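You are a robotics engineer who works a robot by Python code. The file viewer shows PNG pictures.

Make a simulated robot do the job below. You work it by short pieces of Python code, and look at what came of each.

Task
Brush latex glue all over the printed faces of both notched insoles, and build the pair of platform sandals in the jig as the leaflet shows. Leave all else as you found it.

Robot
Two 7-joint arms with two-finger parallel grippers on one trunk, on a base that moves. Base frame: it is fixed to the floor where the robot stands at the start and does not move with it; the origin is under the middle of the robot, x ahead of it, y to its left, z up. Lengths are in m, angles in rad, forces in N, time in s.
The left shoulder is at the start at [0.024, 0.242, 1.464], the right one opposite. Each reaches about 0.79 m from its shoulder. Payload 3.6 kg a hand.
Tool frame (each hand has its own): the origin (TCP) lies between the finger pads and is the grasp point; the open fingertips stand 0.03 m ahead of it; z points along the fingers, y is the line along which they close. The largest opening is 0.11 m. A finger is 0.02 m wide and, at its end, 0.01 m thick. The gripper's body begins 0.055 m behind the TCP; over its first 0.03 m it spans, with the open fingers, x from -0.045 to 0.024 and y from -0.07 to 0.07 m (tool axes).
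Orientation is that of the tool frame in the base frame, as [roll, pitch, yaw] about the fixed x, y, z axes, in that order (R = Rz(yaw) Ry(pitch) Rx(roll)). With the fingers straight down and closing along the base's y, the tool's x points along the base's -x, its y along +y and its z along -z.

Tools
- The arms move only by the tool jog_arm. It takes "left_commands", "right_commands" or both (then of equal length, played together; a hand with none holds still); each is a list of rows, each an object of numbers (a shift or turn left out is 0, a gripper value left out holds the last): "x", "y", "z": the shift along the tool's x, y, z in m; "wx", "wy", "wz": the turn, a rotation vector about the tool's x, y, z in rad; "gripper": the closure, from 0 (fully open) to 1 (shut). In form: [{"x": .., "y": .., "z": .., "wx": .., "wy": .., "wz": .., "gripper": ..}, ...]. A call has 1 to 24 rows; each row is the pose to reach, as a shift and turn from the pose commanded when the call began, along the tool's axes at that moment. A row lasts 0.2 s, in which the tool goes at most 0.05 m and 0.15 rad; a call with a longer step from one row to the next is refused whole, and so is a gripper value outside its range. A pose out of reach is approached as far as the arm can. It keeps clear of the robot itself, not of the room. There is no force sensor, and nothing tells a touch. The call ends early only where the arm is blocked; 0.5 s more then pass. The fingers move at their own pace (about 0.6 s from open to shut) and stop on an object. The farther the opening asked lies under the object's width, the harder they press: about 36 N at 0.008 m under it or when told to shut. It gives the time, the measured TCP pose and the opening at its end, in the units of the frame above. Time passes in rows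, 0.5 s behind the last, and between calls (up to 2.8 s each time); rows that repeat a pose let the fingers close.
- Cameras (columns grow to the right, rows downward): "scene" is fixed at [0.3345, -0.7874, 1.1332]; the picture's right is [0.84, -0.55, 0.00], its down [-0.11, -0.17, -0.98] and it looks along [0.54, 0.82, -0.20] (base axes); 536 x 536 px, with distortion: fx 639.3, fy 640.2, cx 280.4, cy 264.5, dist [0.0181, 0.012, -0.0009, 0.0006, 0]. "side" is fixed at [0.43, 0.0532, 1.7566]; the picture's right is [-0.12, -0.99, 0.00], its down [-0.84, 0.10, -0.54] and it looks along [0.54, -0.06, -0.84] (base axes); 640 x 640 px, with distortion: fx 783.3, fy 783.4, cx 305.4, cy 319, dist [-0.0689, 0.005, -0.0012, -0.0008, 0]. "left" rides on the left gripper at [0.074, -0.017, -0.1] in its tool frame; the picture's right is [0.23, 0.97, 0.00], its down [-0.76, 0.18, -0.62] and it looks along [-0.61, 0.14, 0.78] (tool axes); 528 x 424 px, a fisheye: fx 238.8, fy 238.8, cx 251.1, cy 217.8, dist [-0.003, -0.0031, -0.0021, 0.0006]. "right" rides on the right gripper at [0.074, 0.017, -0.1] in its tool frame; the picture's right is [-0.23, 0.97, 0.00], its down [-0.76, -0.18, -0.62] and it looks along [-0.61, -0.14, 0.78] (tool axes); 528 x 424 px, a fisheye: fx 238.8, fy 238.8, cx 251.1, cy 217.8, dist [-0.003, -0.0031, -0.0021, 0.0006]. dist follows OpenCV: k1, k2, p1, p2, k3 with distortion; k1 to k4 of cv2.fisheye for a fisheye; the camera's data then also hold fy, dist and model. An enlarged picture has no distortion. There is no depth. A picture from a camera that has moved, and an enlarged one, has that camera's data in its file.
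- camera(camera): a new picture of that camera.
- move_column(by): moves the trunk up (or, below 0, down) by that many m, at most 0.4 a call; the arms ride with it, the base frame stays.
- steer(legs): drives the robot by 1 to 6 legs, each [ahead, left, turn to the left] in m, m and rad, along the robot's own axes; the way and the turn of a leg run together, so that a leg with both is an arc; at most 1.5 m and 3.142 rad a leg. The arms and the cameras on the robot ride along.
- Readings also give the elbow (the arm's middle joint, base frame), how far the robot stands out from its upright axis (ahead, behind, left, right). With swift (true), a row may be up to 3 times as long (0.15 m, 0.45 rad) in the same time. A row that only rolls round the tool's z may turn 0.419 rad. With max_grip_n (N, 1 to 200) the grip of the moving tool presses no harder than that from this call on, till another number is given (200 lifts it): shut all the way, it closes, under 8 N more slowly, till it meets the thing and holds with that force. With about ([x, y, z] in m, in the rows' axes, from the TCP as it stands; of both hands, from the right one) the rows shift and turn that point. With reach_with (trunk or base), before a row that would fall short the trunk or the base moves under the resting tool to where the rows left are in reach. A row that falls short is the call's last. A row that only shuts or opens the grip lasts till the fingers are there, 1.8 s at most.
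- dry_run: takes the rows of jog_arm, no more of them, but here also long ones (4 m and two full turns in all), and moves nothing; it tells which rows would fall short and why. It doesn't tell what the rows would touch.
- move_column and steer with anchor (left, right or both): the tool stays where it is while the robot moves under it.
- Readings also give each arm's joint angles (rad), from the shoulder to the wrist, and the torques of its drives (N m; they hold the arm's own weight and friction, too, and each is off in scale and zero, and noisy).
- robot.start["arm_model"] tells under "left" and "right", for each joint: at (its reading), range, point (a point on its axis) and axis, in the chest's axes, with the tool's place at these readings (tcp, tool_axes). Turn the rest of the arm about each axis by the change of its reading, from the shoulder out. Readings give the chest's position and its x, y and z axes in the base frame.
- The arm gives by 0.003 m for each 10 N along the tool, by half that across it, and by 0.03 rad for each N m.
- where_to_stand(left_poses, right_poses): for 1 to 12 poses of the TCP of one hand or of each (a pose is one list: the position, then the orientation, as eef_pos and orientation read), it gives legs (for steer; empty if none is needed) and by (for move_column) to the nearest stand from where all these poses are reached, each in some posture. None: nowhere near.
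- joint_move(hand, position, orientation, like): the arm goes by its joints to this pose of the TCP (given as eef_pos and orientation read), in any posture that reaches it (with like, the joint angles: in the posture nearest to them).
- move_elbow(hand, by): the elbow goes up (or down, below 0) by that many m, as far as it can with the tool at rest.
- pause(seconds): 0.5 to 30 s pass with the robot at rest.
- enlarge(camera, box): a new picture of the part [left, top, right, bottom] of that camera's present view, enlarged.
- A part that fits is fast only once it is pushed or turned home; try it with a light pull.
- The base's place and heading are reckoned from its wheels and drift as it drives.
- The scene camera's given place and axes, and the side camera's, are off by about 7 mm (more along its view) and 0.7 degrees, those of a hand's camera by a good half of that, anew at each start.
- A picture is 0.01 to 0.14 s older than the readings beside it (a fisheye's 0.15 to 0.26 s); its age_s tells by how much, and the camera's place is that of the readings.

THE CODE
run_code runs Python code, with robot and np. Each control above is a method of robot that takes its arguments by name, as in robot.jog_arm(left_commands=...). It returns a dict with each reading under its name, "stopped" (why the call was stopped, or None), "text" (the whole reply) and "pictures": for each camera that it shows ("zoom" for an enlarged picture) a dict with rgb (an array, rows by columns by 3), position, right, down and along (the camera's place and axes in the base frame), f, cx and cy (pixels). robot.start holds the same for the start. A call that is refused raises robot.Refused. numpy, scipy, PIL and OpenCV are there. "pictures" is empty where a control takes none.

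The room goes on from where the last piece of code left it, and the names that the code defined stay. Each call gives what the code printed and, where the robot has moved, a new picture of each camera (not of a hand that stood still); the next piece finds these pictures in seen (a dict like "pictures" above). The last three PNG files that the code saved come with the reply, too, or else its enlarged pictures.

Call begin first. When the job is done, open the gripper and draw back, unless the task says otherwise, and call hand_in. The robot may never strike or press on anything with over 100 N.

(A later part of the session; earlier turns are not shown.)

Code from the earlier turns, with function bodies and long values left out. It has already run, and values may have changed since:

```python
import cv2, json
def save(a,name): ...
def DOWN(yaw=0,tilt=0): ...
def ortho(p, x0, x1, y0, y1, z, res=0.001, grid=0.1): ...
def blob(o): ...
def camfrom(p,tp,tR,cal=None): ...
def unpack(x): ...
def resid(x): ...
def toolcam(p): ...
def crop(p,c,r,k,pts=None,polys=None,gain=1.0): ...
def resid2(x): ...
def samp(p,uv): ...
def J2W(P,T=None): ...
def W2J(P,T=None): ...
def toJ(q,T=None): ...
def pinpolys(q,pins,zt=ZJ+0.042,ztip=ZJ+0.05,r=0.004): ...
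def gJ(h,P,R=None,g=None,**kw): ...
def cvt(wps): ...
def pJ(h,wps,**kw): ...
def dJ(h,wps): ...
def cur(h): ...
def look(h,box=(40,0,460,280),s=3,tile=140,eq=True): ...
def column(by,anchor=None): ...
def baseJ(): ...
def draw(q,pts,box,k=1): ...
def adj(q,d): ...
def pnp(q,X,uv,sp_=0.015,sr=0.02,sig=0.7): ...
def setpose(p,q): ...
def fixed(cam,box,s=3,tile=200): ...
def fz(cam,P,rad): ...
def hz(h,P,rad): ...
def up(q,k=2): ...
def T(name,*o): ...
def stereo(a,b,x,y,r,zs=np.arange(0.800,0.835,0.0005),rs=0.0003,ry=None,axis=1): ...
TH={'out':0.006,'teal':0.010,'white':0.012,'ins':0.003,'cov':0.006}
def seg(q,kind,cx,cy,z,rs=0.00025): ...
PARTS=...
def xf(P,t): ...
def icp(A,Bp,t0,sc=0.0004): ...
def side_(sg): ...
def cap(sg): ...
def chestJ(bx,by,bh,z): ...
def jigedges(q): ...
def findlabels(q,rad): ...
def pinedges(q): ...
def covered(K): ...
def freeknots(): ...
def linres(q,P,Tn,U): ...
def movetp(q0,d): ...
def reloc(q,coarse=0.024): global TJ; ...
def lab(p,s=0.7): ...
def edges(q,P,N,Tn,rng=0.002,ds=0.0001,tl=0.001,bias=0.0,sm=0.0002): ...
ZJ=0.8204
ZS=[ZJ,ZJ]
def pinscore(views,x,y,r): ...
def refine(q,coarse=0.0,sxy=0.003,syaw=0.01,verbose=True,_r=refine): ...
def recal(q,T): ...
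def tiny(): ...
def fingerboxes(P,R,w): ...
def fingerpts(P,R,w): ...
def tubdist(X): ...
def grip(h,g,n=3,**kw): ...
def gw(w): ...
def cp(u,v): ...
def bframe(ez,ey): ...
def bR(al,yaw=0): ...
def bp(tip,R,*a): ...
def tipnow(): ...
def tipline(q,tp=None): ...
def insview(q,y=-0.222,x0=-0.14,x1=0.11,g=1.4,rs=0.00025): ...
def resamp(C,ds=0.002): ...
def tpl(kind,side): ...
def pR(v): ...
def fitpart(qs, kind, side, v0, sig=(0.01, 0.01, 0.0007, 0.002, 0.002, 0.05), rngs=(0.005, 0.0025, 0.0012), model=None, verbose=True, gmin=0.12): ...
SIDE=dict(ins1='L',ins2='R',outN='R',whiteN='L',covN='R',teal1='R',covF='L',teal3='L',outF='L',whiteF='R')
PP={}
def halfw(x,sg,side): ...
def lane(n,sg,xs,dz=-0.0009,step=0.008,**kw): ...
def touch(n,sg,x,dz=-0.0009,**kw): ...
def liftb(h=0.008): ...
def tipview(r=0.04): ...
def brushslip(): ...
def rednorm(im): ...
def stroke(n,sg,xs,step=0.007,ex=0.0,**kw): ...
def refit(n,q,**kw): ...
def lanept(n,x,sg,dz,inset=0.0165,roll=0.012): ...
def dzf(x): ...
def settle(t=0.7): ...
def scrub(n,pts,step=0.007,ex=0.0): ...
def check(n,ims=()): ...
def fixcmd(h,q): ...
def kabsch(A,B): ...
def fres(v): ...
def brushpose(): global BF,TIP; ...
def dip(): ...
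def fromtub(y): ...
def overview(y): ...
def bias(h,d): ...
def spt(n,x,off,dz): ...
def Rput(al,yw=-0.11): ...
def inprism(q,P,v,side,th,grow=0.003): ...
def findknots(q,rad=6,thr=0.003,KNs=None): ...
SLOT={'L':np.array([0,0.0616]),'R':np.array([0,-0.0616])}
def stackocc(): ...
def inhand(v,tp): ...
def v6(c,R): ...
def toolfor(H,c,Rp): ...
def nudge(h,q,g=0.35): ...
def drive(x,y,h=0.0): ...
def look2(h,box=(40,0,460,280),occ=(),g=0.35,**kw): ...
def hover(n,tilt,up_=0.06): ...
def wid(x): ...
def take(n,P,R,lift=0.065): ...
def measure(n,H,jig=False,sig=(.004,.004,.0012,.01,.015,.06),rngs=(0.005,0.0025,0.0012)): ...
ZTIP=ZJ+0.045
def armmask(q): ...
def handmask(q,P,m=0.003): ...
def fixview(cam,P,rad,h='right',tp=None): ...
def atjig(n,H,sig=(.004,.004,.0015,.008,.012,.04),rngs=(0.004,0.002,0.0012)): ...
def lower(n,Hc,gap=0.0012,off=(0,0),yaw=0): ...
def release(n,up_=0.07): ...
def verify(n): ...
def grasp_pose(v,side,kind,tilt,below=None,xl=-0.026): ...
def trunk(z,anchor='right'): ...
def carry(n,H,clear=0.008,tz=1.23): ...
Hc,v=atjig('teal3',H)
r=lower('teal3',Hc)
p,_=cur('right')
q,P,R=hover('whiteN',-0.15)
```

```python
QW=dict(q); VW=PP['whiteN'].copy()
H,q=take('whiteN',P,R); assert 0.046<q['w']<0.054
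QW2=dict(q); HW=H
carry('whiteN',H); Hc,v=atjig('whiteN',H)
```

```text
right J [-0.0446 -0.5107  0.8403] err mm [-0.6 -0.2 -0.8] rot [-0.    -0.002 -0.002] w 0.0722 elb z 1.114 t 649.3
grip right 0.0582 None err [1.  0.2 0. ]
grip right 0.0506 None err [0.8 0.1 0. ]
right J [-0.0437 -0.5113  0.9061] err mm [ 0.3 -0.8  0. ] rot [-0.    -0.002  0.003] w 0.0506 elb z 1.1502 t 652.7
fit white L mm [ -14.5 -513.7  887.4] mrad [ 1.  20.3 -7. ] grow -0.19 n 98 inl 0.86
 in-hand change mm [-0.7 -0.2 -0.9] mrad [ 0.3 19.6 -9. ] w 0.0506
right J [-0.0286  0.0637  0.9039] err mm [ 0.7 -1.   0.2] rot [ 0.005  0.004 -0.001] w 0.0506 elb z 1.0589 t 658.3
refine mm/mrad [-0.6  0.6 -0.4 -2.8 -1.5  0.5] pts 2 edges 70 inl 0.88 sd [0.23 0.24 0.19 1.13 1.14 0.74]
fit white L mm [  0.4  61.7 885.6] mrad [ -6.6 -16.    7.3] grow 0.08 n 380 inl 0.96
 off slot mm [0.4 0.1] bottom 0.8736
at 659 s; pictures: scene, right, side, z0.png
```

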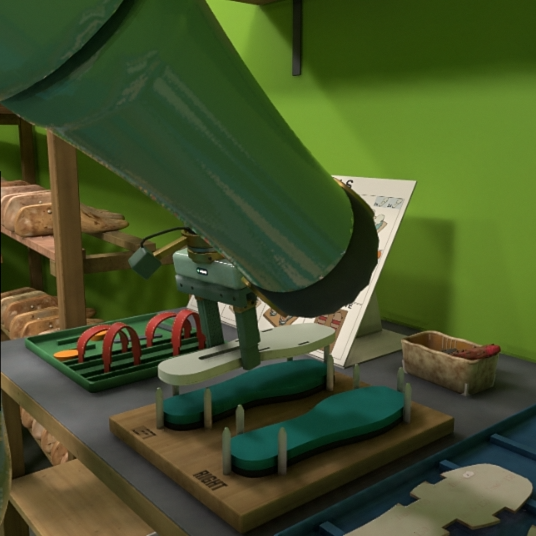

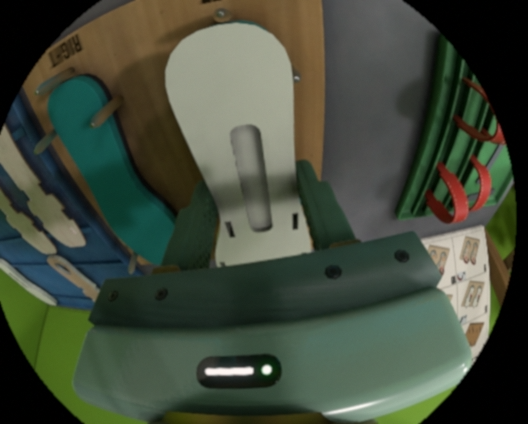

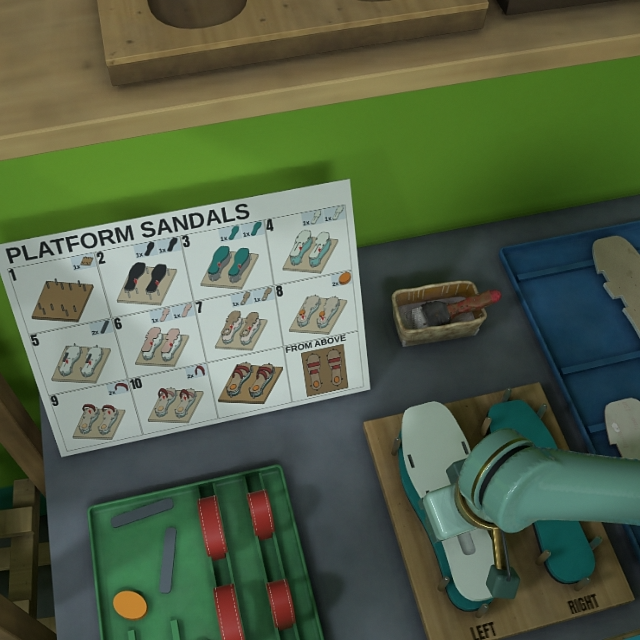

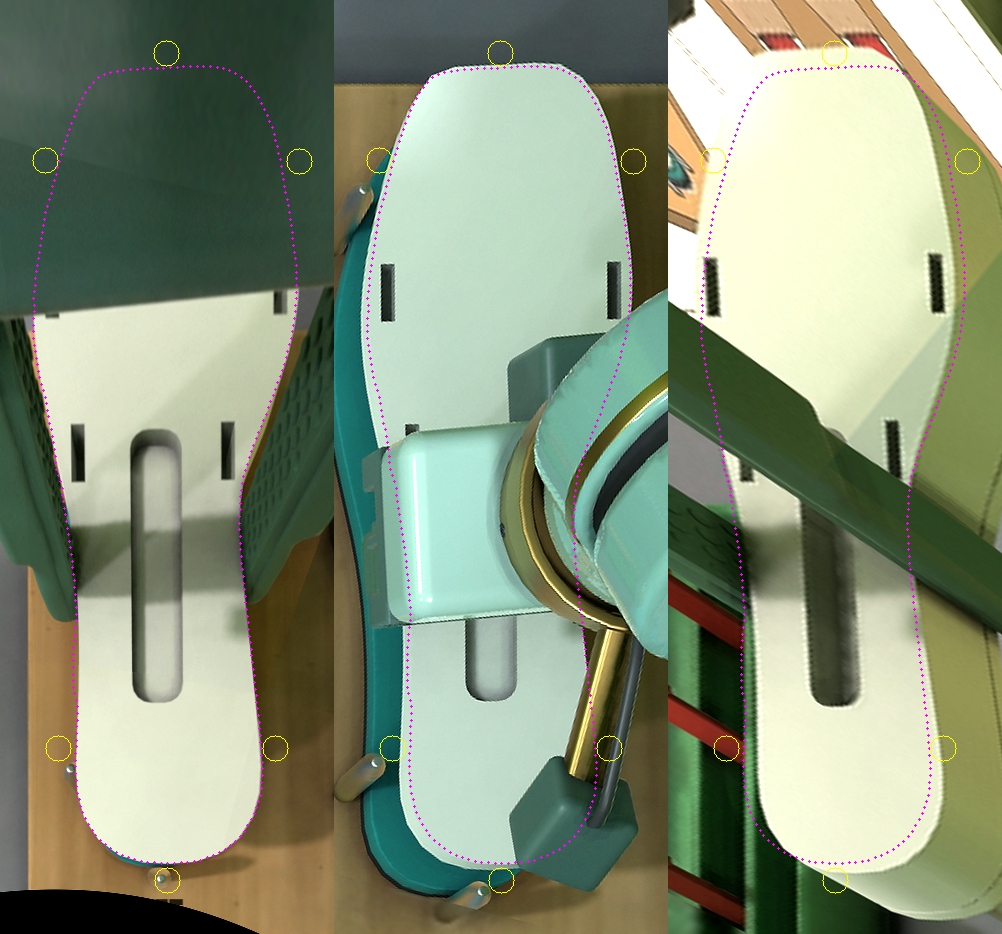

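```python
def relevel(n,Hc,clear=0.006):
    k=PARTS[n][0]; s=SIDE[n]
    P2,R2=toolfor(Hc,[*SLOT[s],ZTIP+clear+TH[k]],np.eye(3)); assert pJ('right',[(P2,R2,None,0.004)],hold=2)['ok']
    return atjig(n,Hc)
Hc,v=relevel('whiteN',Hc)
```

```text
right J [-0.029   0.0652  0.9015] err mm [ 0.4  0.6 -0.5] rot [ 0.002 -0.002  0.   ] w 0.0506 elb z 1.0576 t 659.6
refine mm/mrad [-0.5 -0.3 -0.2 -3.6 -2.1 -0.5] pts 2 edges 69 inl 0.89 sd [0.24 0.25 0.2  1.21 1.17 0.79]
fit white L mm [ -0.6  61.5 883.9] mrad [-1.9 -2.9 -1.3] grow 0.04 n 392 inl 0.95
 off slot mm [-0.6 -0.1] bottom 0.8719
at 660 s; pictures: scene, side, z0.png
```

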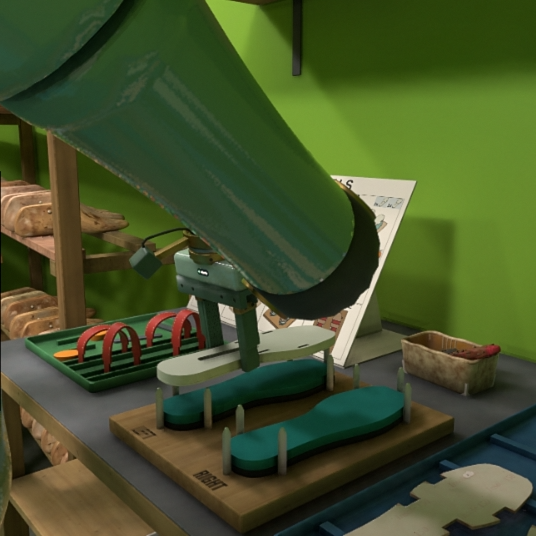

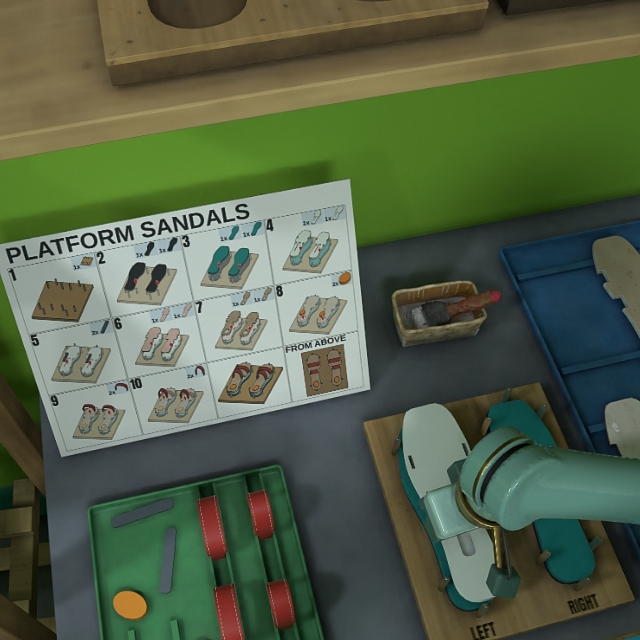

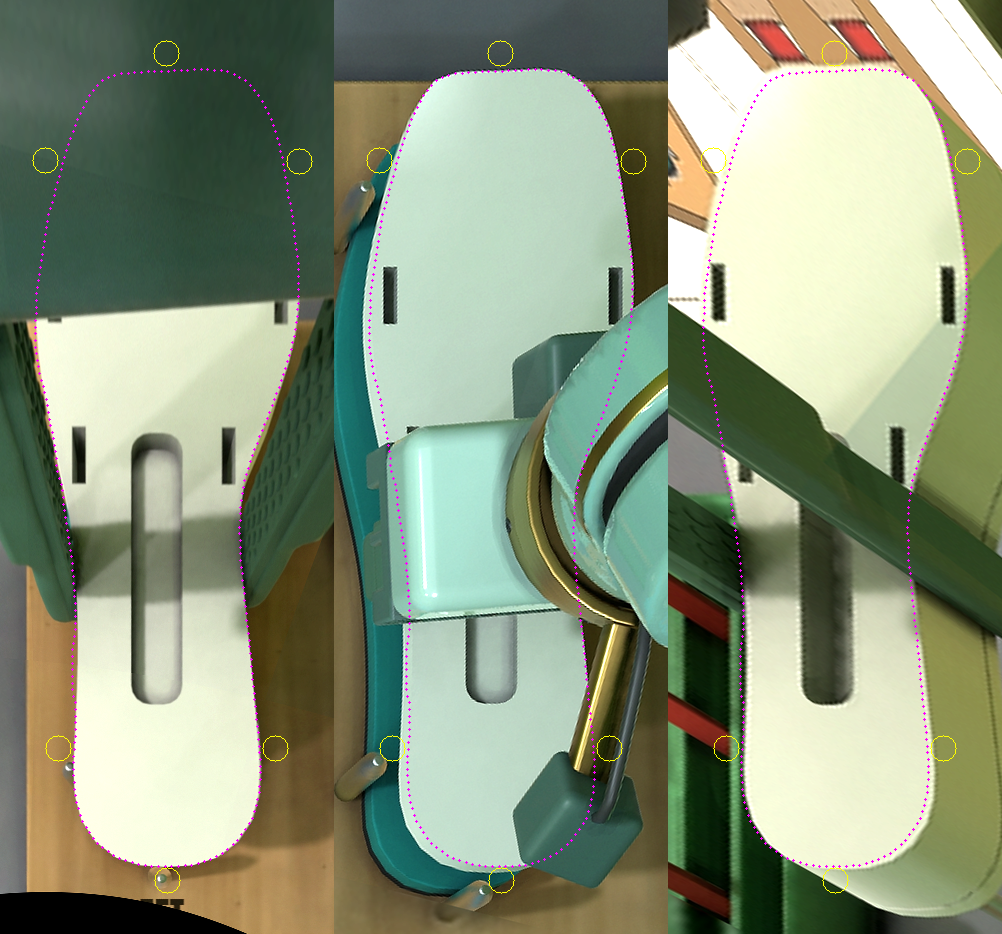

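```python
r=lower('whiteN',Hc); assert r['ok']
release('whiteN'); v=verify('whiteN'); print(ZS); VL=v.copy()
```

```text
drop 0.0024
right J [-0.0295  0.0656  0.8989] err mm [-0.7  0.9  0.3] rot [ 0.    -0.005 -0.001] w 0.0506 elb z 1.0602 t 660.9
right J [-0.0282  0.0648  0.8704] err mm [ 0.5  0.1 -0.6] rot [ 0.    -0.005 -0.001] w 0.0506 elb z 1.0477 t 663.4
grip right 0.0559 None err [ 1.   0.1 -0.4]
grip right 0.0678 None err [ 0.2 -0.7 -0.4]
right J [-0.029   0.0655  0.9422] err mm [-0.2  0.9  1.2] rot [ 0.    -0.007 -0.001] w 0.0678 elb z 1.0728 t 666.2
refine mm/mrad [-0.6 -0.6 -0.7 -3.1 -2.4 -0.1] pts 2 edges 116 inl 0.93 sd [0.2  0.22 0.19 0.95 0.92 0.47]
fit white L mm [  0.6  61.8 850.2] mrad [-2.2  1.7  0.5] grow -0.01 n 711 inl 0.91
 top expected 0.8504 off [ 0.6  0.2 -0.2]
[0.8504, 0.8384]
at 667 s; pictures: scene, right, side, z1.png, z0.png
```

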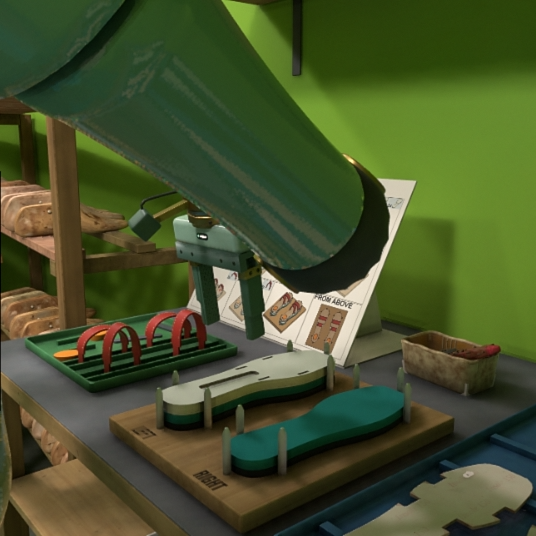

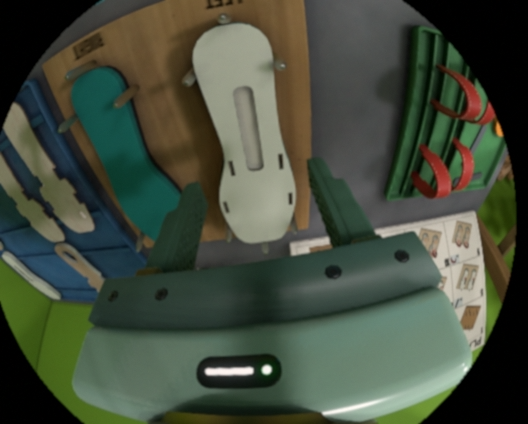

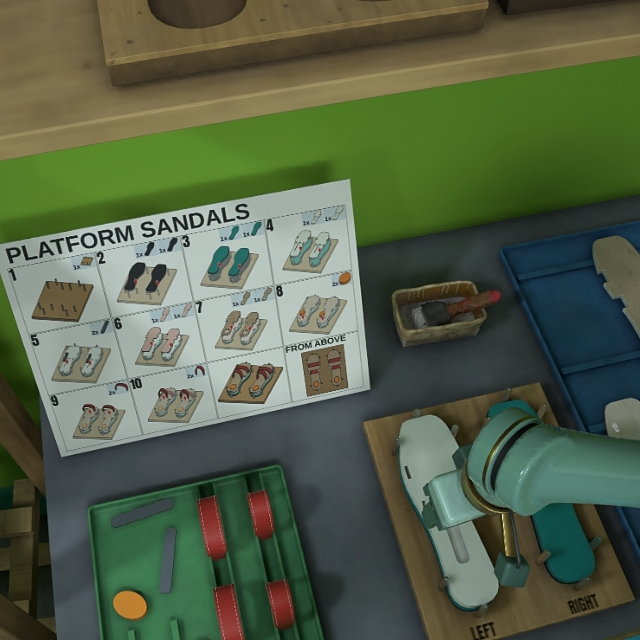

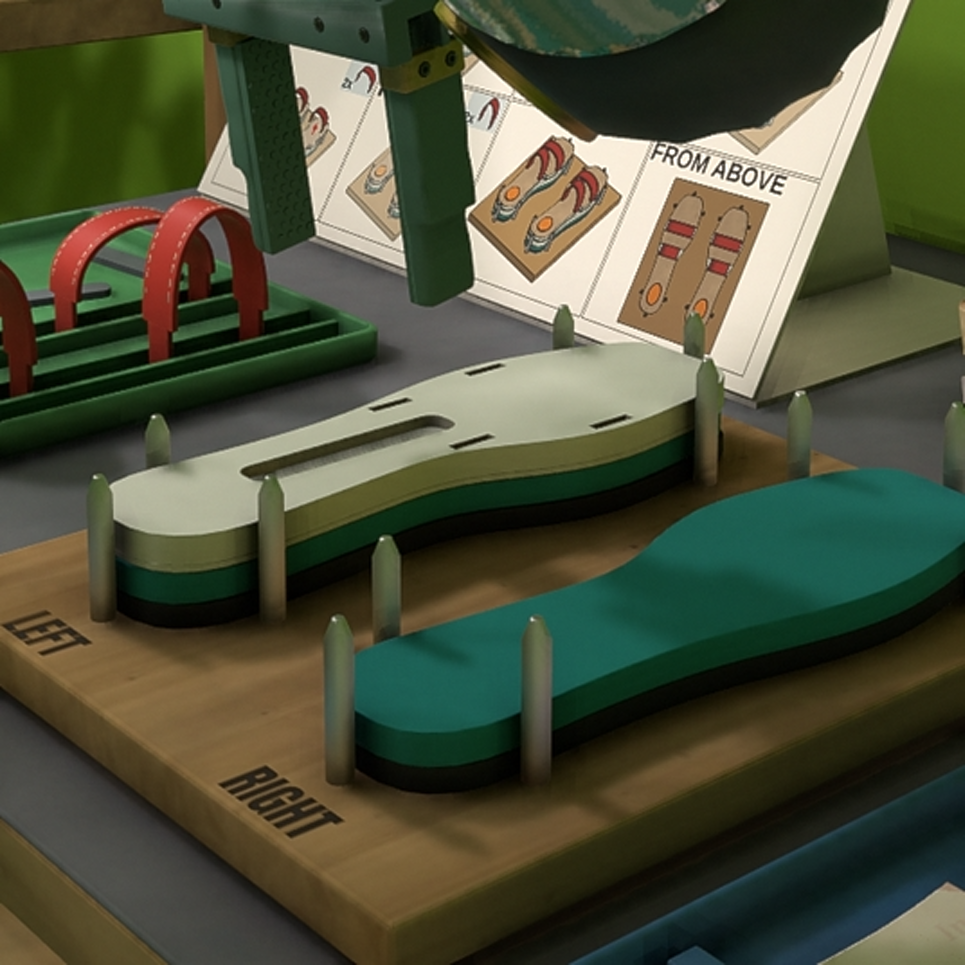

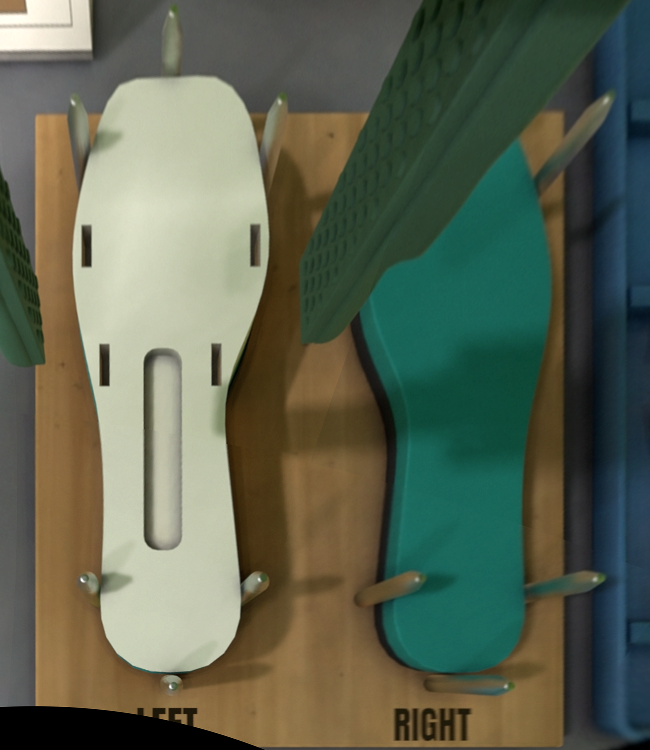

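```python
gJ('right',(-0.06,0.047,0.97),DOWN(0,-0.2))
drive(-0.472,-0.15)
gJ('right',(-0.06,-0.06,0.97),DOWN(0,-0.2))
q=look2('right',g=0); q=reloc(q,coarse=0.008)
save(np.clip(ortho(q,-0.15,0.15,-0.13,0.13,ZJ,0.0004,0)*1.3,0,255),'z0.png')
```

```text
right J [-0.0597  0.0461  0.9705] err mm [ 0.3 -0.9  0.5] rot [0.004 0.003 0.005] w 0.0678 elb z 1.0841 t 667.7
drive None [-0.4731 -0.1549 -0.0005] []
right J [-0.0596 -0.0604  0.9697] err mm [ 0.4 -0.4 -0.3] rot [0.001 0.003 0.002] w 0.0678 elb z 1.0808 t 670.2
refine mm/mrad [ 0.1  0.2 -0.5  1.  -2.2 -0.3] pts 3 edges 126 inl 0.85 sd [0.24 0.27 0.21 0.98 1.04 0.49]
TJ [ 0.726  -0.2105  0.1175] -> [ 0.7258 -0.2108  0.1178]
base [-0.4728 -0.1544 -0.0008]
at 671 s; pictures: scene, right, left, side, z0.png
```

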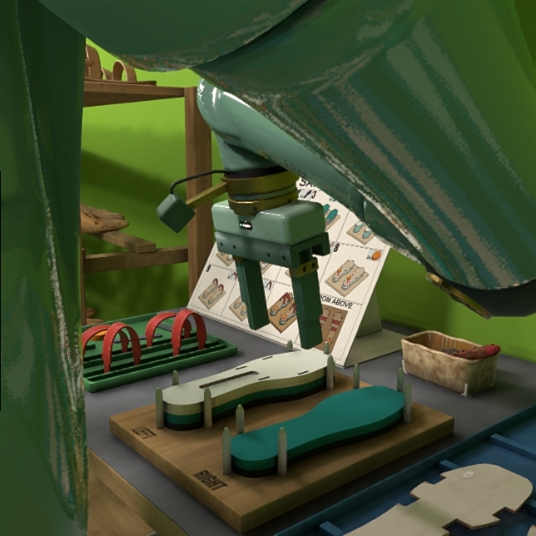

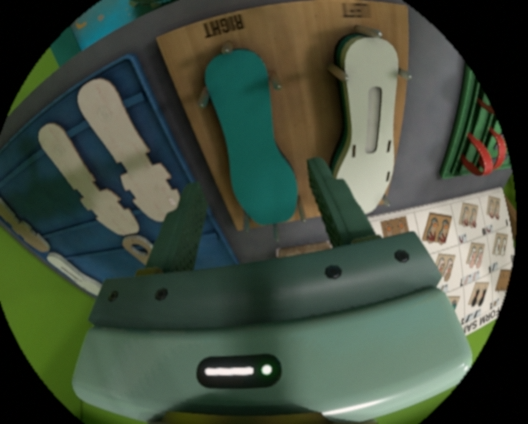

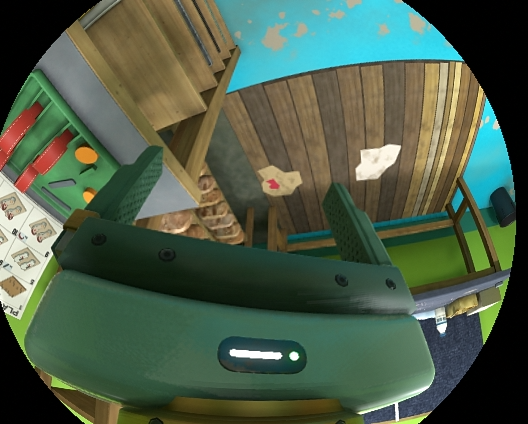

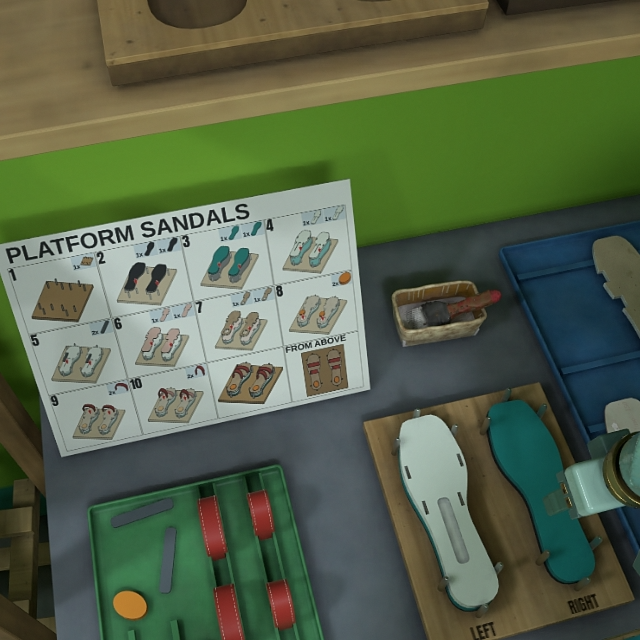

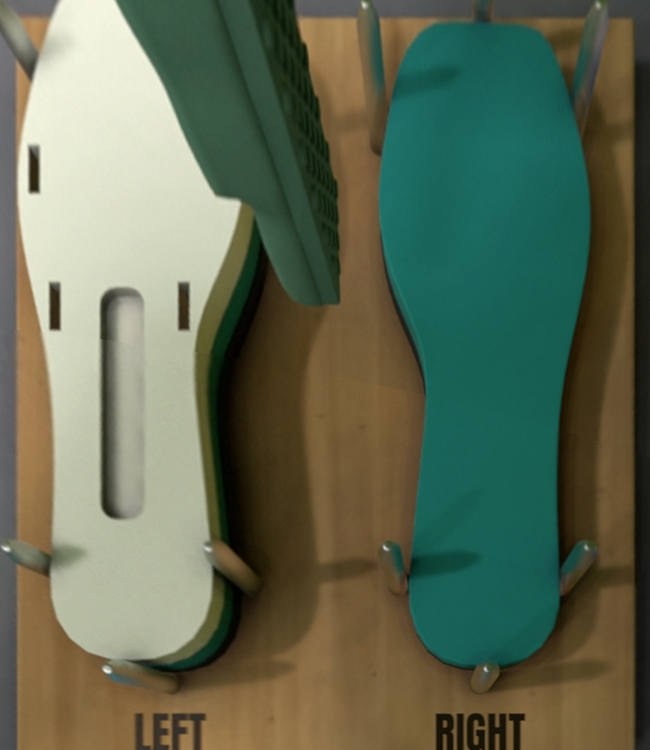

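```python
r=gJ('right',(0.05,-0.46,0.95),DOWN(0,-0.35)); trunk(1.145)
P,R=grasp_pose(PP['whiteF'],'R','white',-0.35)
t=dJ('right',[((P[0],P[1],0.95),R),(P,R)]); print(t)
if 'every' in t: q,P,R=hover('whiteF',-0.35)
```

```text
right J [ 0.0486 -0.461   0.9504] err mm [-1.4 -1.   0.4] rot [ 0.     0.003 -0.004] w 0.0678 elb z 1.0787 t 673.7
column None [0.3429, -0.4099, 1.1459] L [-0.331   0.3985  0.8473] R [ 0.0488 -0.4607  0.9509] elb 1.0713 1.0311 []
every row is in reach
right J [ 0.2068 -0.613   0.9006] err mm [-0.  -0.3 -0.8] rot [0.001 0.004 0.001] w 0.0778 elb z 1.0483 t 678.2
fit white R mm [ 242.1 -611.2  823.4] mrad [-1.3  2.6  2.6] grow 0.09 n 275 inl 0.82
at 679 s; pictures: scene, right, left, side, z0.png
```

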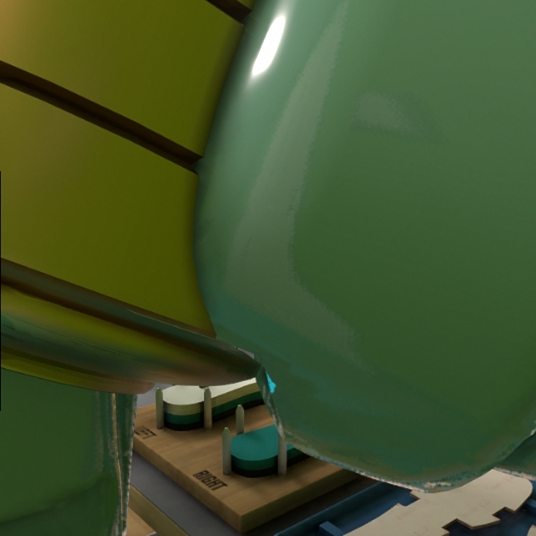

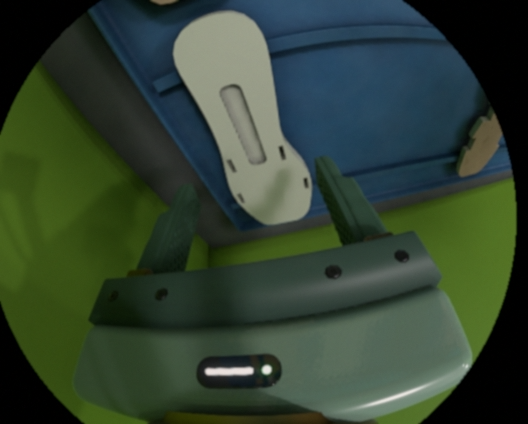

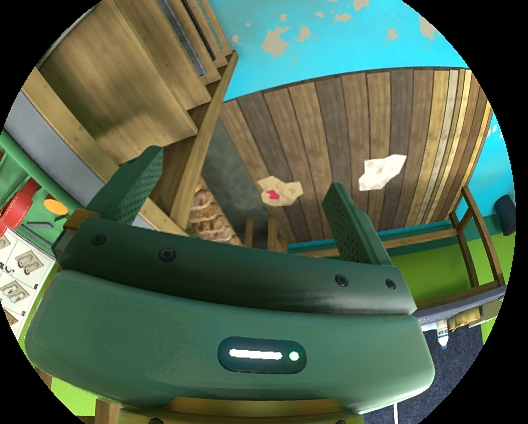

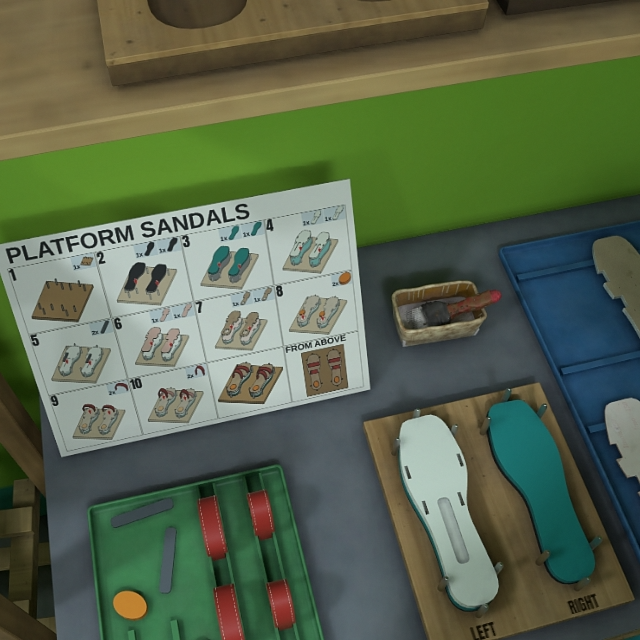

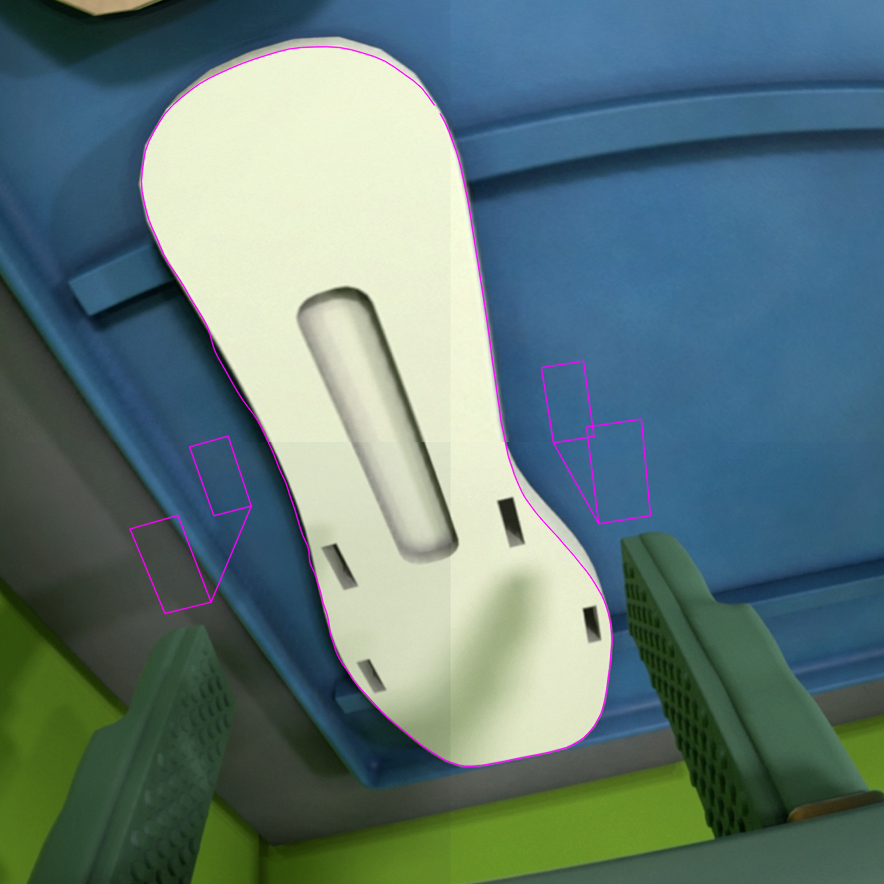

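```python
ims=[]
for z in (0.8035,0.816):
    o=np.clip(ortho(q,0.12,0.30,-0.70,-0.56,z,0.00025,0.01)*1.5,0,255).astype(np.uint8)
    for f in fingerboxes(P,R,0.072)[:]:
        pts=np.array([[(-0.56-y)/0.00025,(0.30-x)/0.00025] for x,y,_ in f]).astype(np.int32); cv2.polylines(o,[pts],False,(255,0,255),1)
    ims.append(o)
save(np.hstack(ims),'z0.png')
```

```text
at 679 s; pictures: z0.png
```

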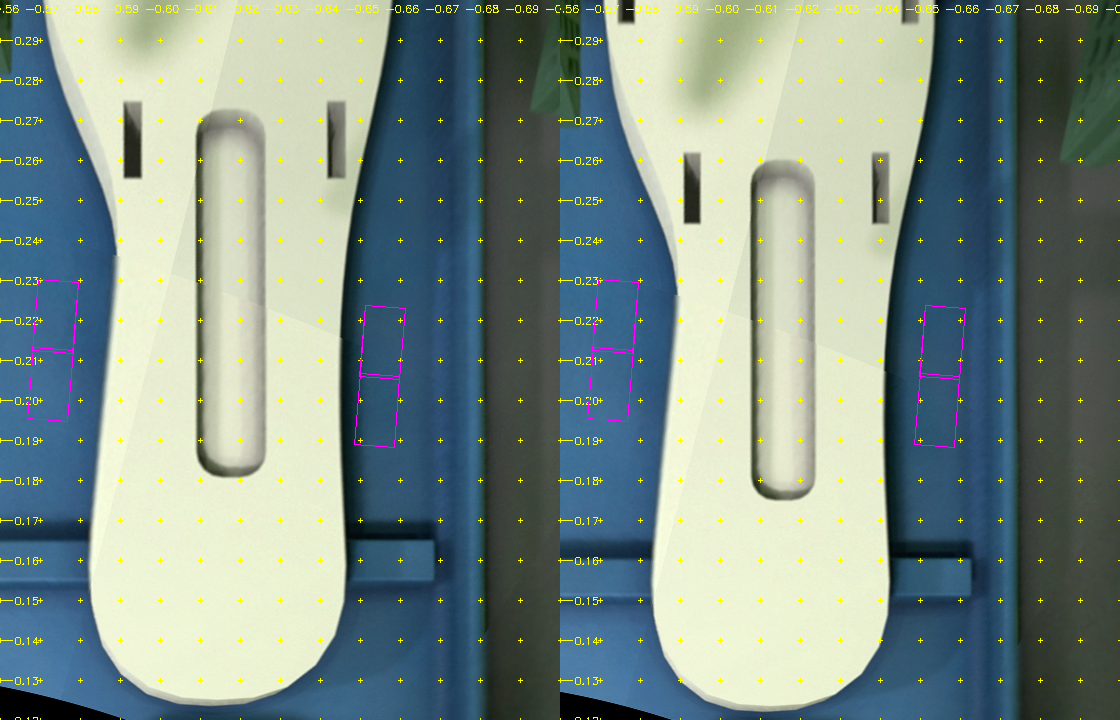

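```python
measure.__defaults__=(False,(.004,.004,.0008,.002,.004,.06),(0.005,0.0025,0.0012))
H,q=take('whiteF',P,R); assert 0.046<q['w']<0.054
carry('whiteF',H); Hc,v=atjig('whiteF',H)
```

```text
right J [ 0.2064 -0.614   0.8407] err mm [-1.1 -0.1 -0.7] rot [-0.     0.006  0.001] w 0.0717 elb z 1.0292 t 680.4
grip right 0.058 None err [-0.8 -1.  -0.4]
grip right 0.0502 None err [-0.8 -0.5 -0.5]
right J [ 0.2064 -0.6141  0.9067] err mm [-1.  -0.2  0.3] rot [0.003 0.005 0.002] w 0.0502 elb z 1.045 t 684.0
fit white R mm [ 241.7 -612.   889.3] mrad [0.7 6.6 4.8] grow -0.03 n 126 inl 0.77
 in-hand change mm [ 0.8 -0.7  0.6] mrad [ 0.3 -1.7  0.9] w 0.0502
right J [ 0.0047 -0.3996  0.9141] err mm [ 0.2  0.4 -0.8] rot [0.    0.001 0.002] w 0.0502 elb z 1.0065 t 687.3
column None [0.3148, -0.4136, 1.2273] L [-0.332   0.3975  0.9305] R [ 0.0044 -0.4     0.9123] elb 1.1418 1.0477 []
right J [-0.034  -0.0639  0.9024] err mm [ 1.5 -0.2 -0.5] rot [ 0.002 -0.002 -0.002] w 0.0502 elb z 1.0259 t 692.4
refine mm/mrad [-0.4  0.7  0.2 -0.1 -0.2 -0.3] pts 0 edges 37 inl 0.73 sd [0.28 0.3  0.39 1.89 1.87 0.67]
fit white R mm [  1.  -61.4 884.3] mrad [ 1.2 -0.8 -2.4] grow 0.07 n 359 inl 0.92
 off slot mm [1.  0.2] bottom 0.8723
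at 693 s; pictures: scene, right, left, side, z0.png
```

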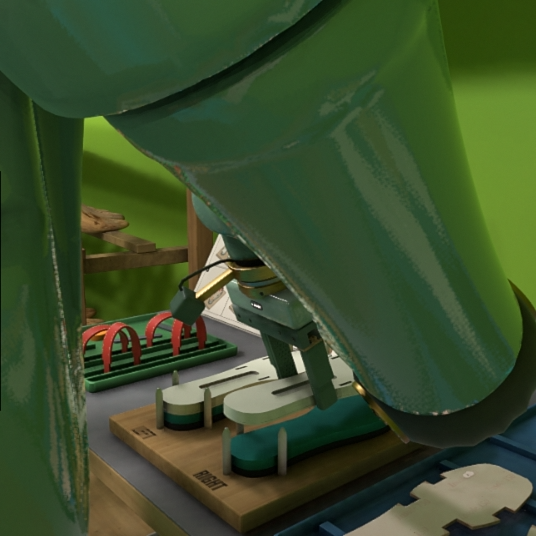

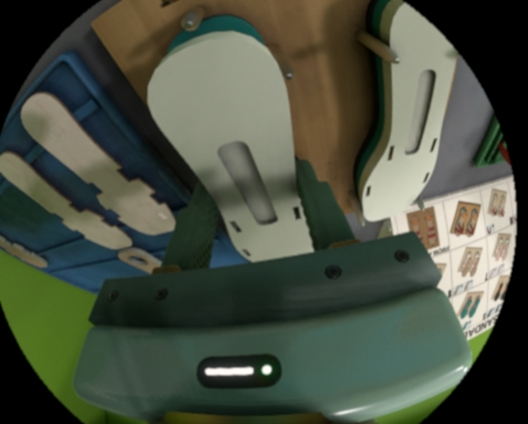

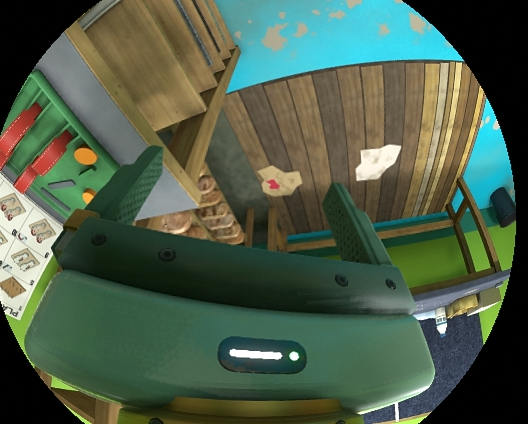

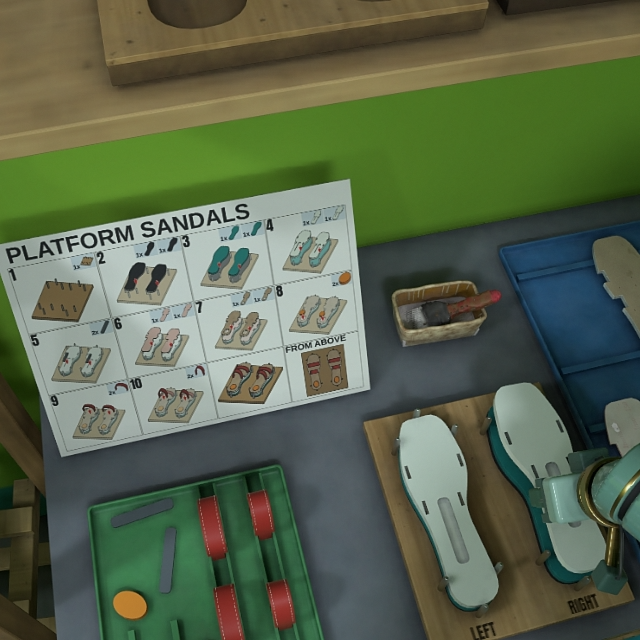

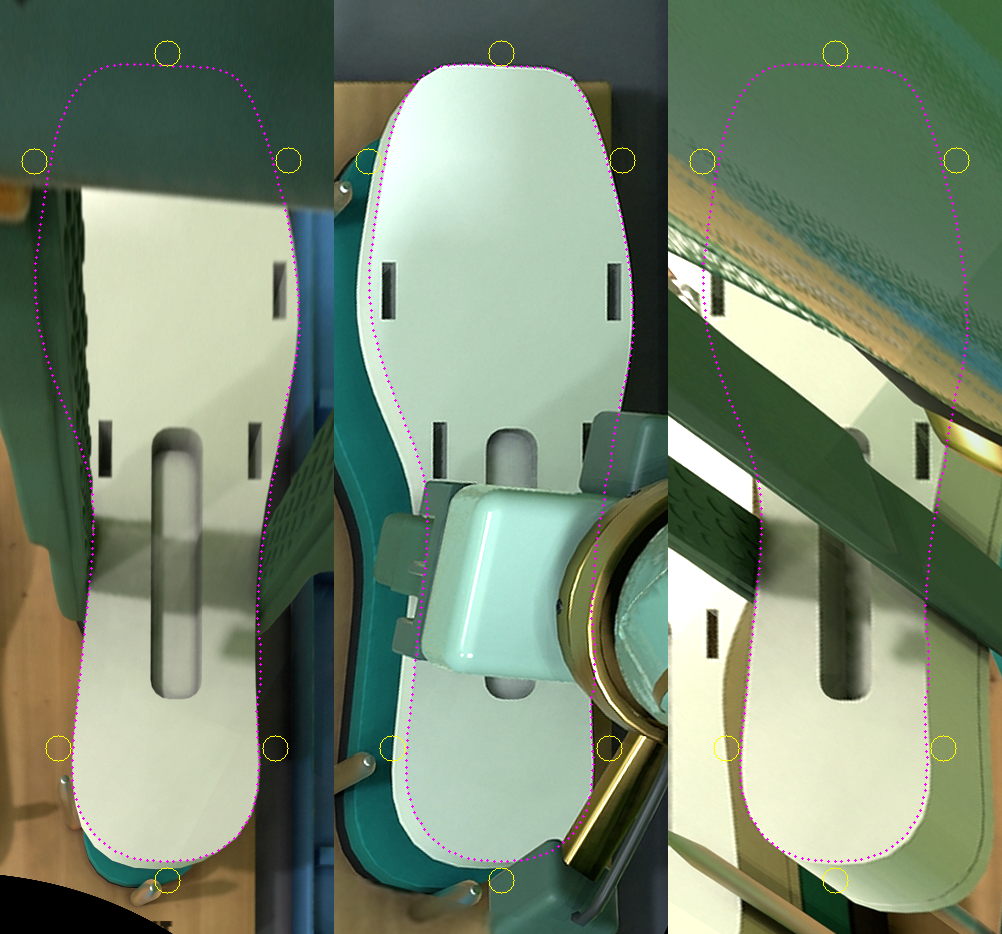

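```python
r=lower('whiteF',Hc); assert r['ok']
release('whiteF'); v=verify('whiteF'); print(ZS); VR=v.copy()
```

```text
drop 0.0022
right J [-0.0363 -0.0645  0.8976] err mm [ 0.3 -0.6 -1.4] rot [ 0.002 -0.004 -0.001] w 0.0502 elb z 1.0216 t 693.6
right J [-0.0363 -0.0636  0.8706] err mm [ 0.3  0.3 -0.6] rot [ 0.002 -0.002 -0.002] w 0.0502 elb z 1.0171 t 696.1
grip right 0.0565 None err [ 0.   0.1 -2.2]
grip right 0.0684 None err [ 0.4  0.3 -2.5]
right J [-0.0363 -0.0645  0.9402] err mm [ 0.3 -0.6 -1. ] rot [ 0.002  0.001 -0.002] w 0.0684 elb z 1.0293 t 698.9
refine mm/mrad [-0.2  0.8  0.   0.5 -0.7 -0.7] pts 0 edges 93 inl 0.78 sd [0.23 0.21 0.19 0.85 1.43 0.52]
fit white R mm [ -0.6 -61.9 850.4] mrad [-13.4   2.2  -4.2] grow -0.04 n 580 inl 0.89
 top expected 0.8504 off [-0.6 -0.3 -0. ]
[0.8504, 0.8504]
at 700 s; pictures: scene, right, side, z1.png, z0.png
```

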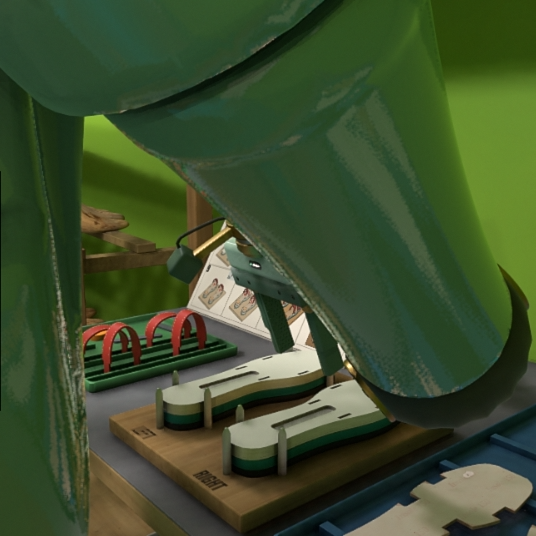

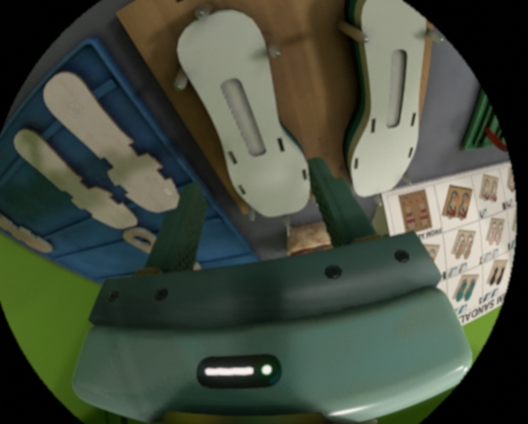

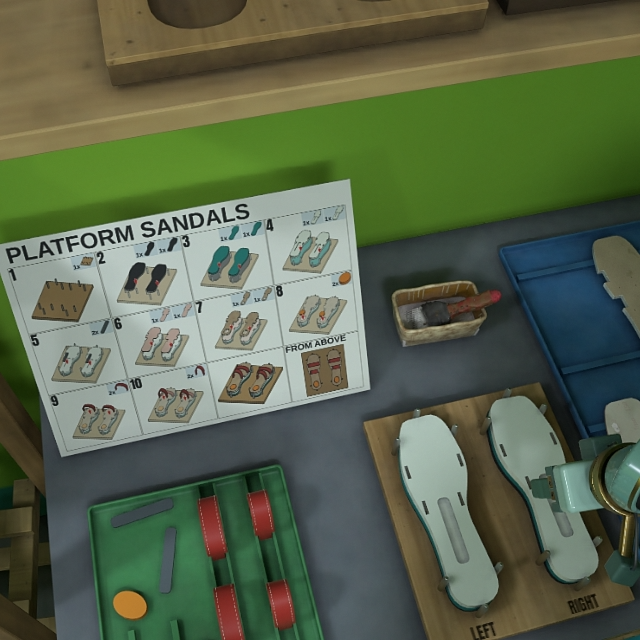

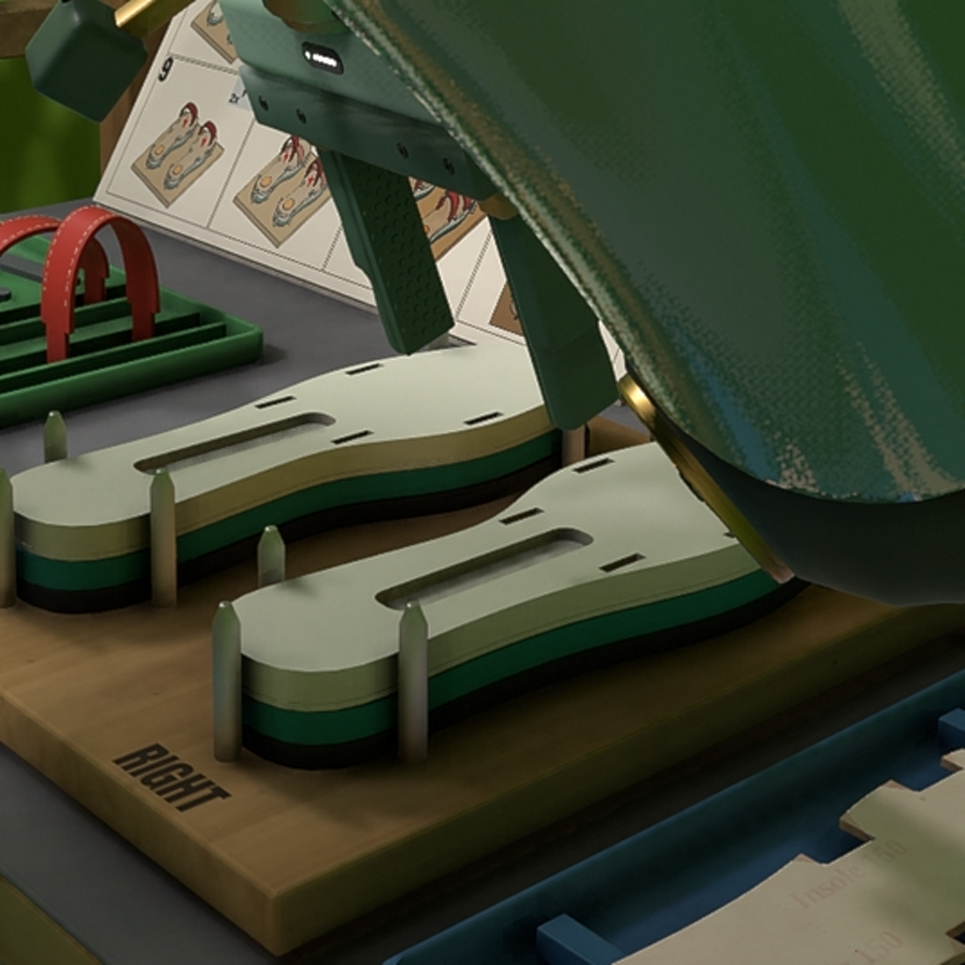

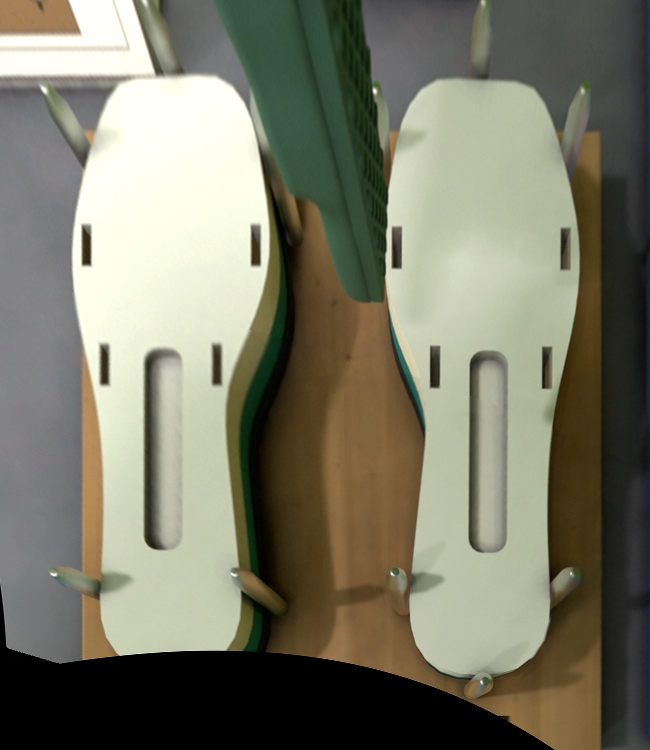

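```python
gJ('right',(-0.06,-0.06,0.99),DOWN(0,-0.15))
gJ('right',(-0.08,-0.60,1.0),DOWN(0,-0.15))
p,R=cur('left'); print(p); gJ('left',(p[0],p[1],1.02),R)
drive(-0.472,0.05)
```

```text
right J [-0.0593 -0.0616  0.9902] err mm [ 0.7 -1.6  0.2] rot [-0.003 -0.001 -0.002] w 0.0684 elb z 1.0868 t 700.4
right J [-0.0804 -0.5993  0.9986] err mm [-0.4  0.7 -1.4] rot [-0.003 -0.001 -0.002] w 0.0684 elb z 1.2082 t 704.5
[-0.332   0.3975  0.9305]
left J [-0.3307  0.3989  1.0224] err mm [1.3 1.5 2.4] rot [-0.002 -0.002 -0.002] w 0.11 elb z 1.1318 t 705.5
drive None [-0.4691  0.0487  0.0052] []
at 708 s; pictures: scene, right, left, side
```

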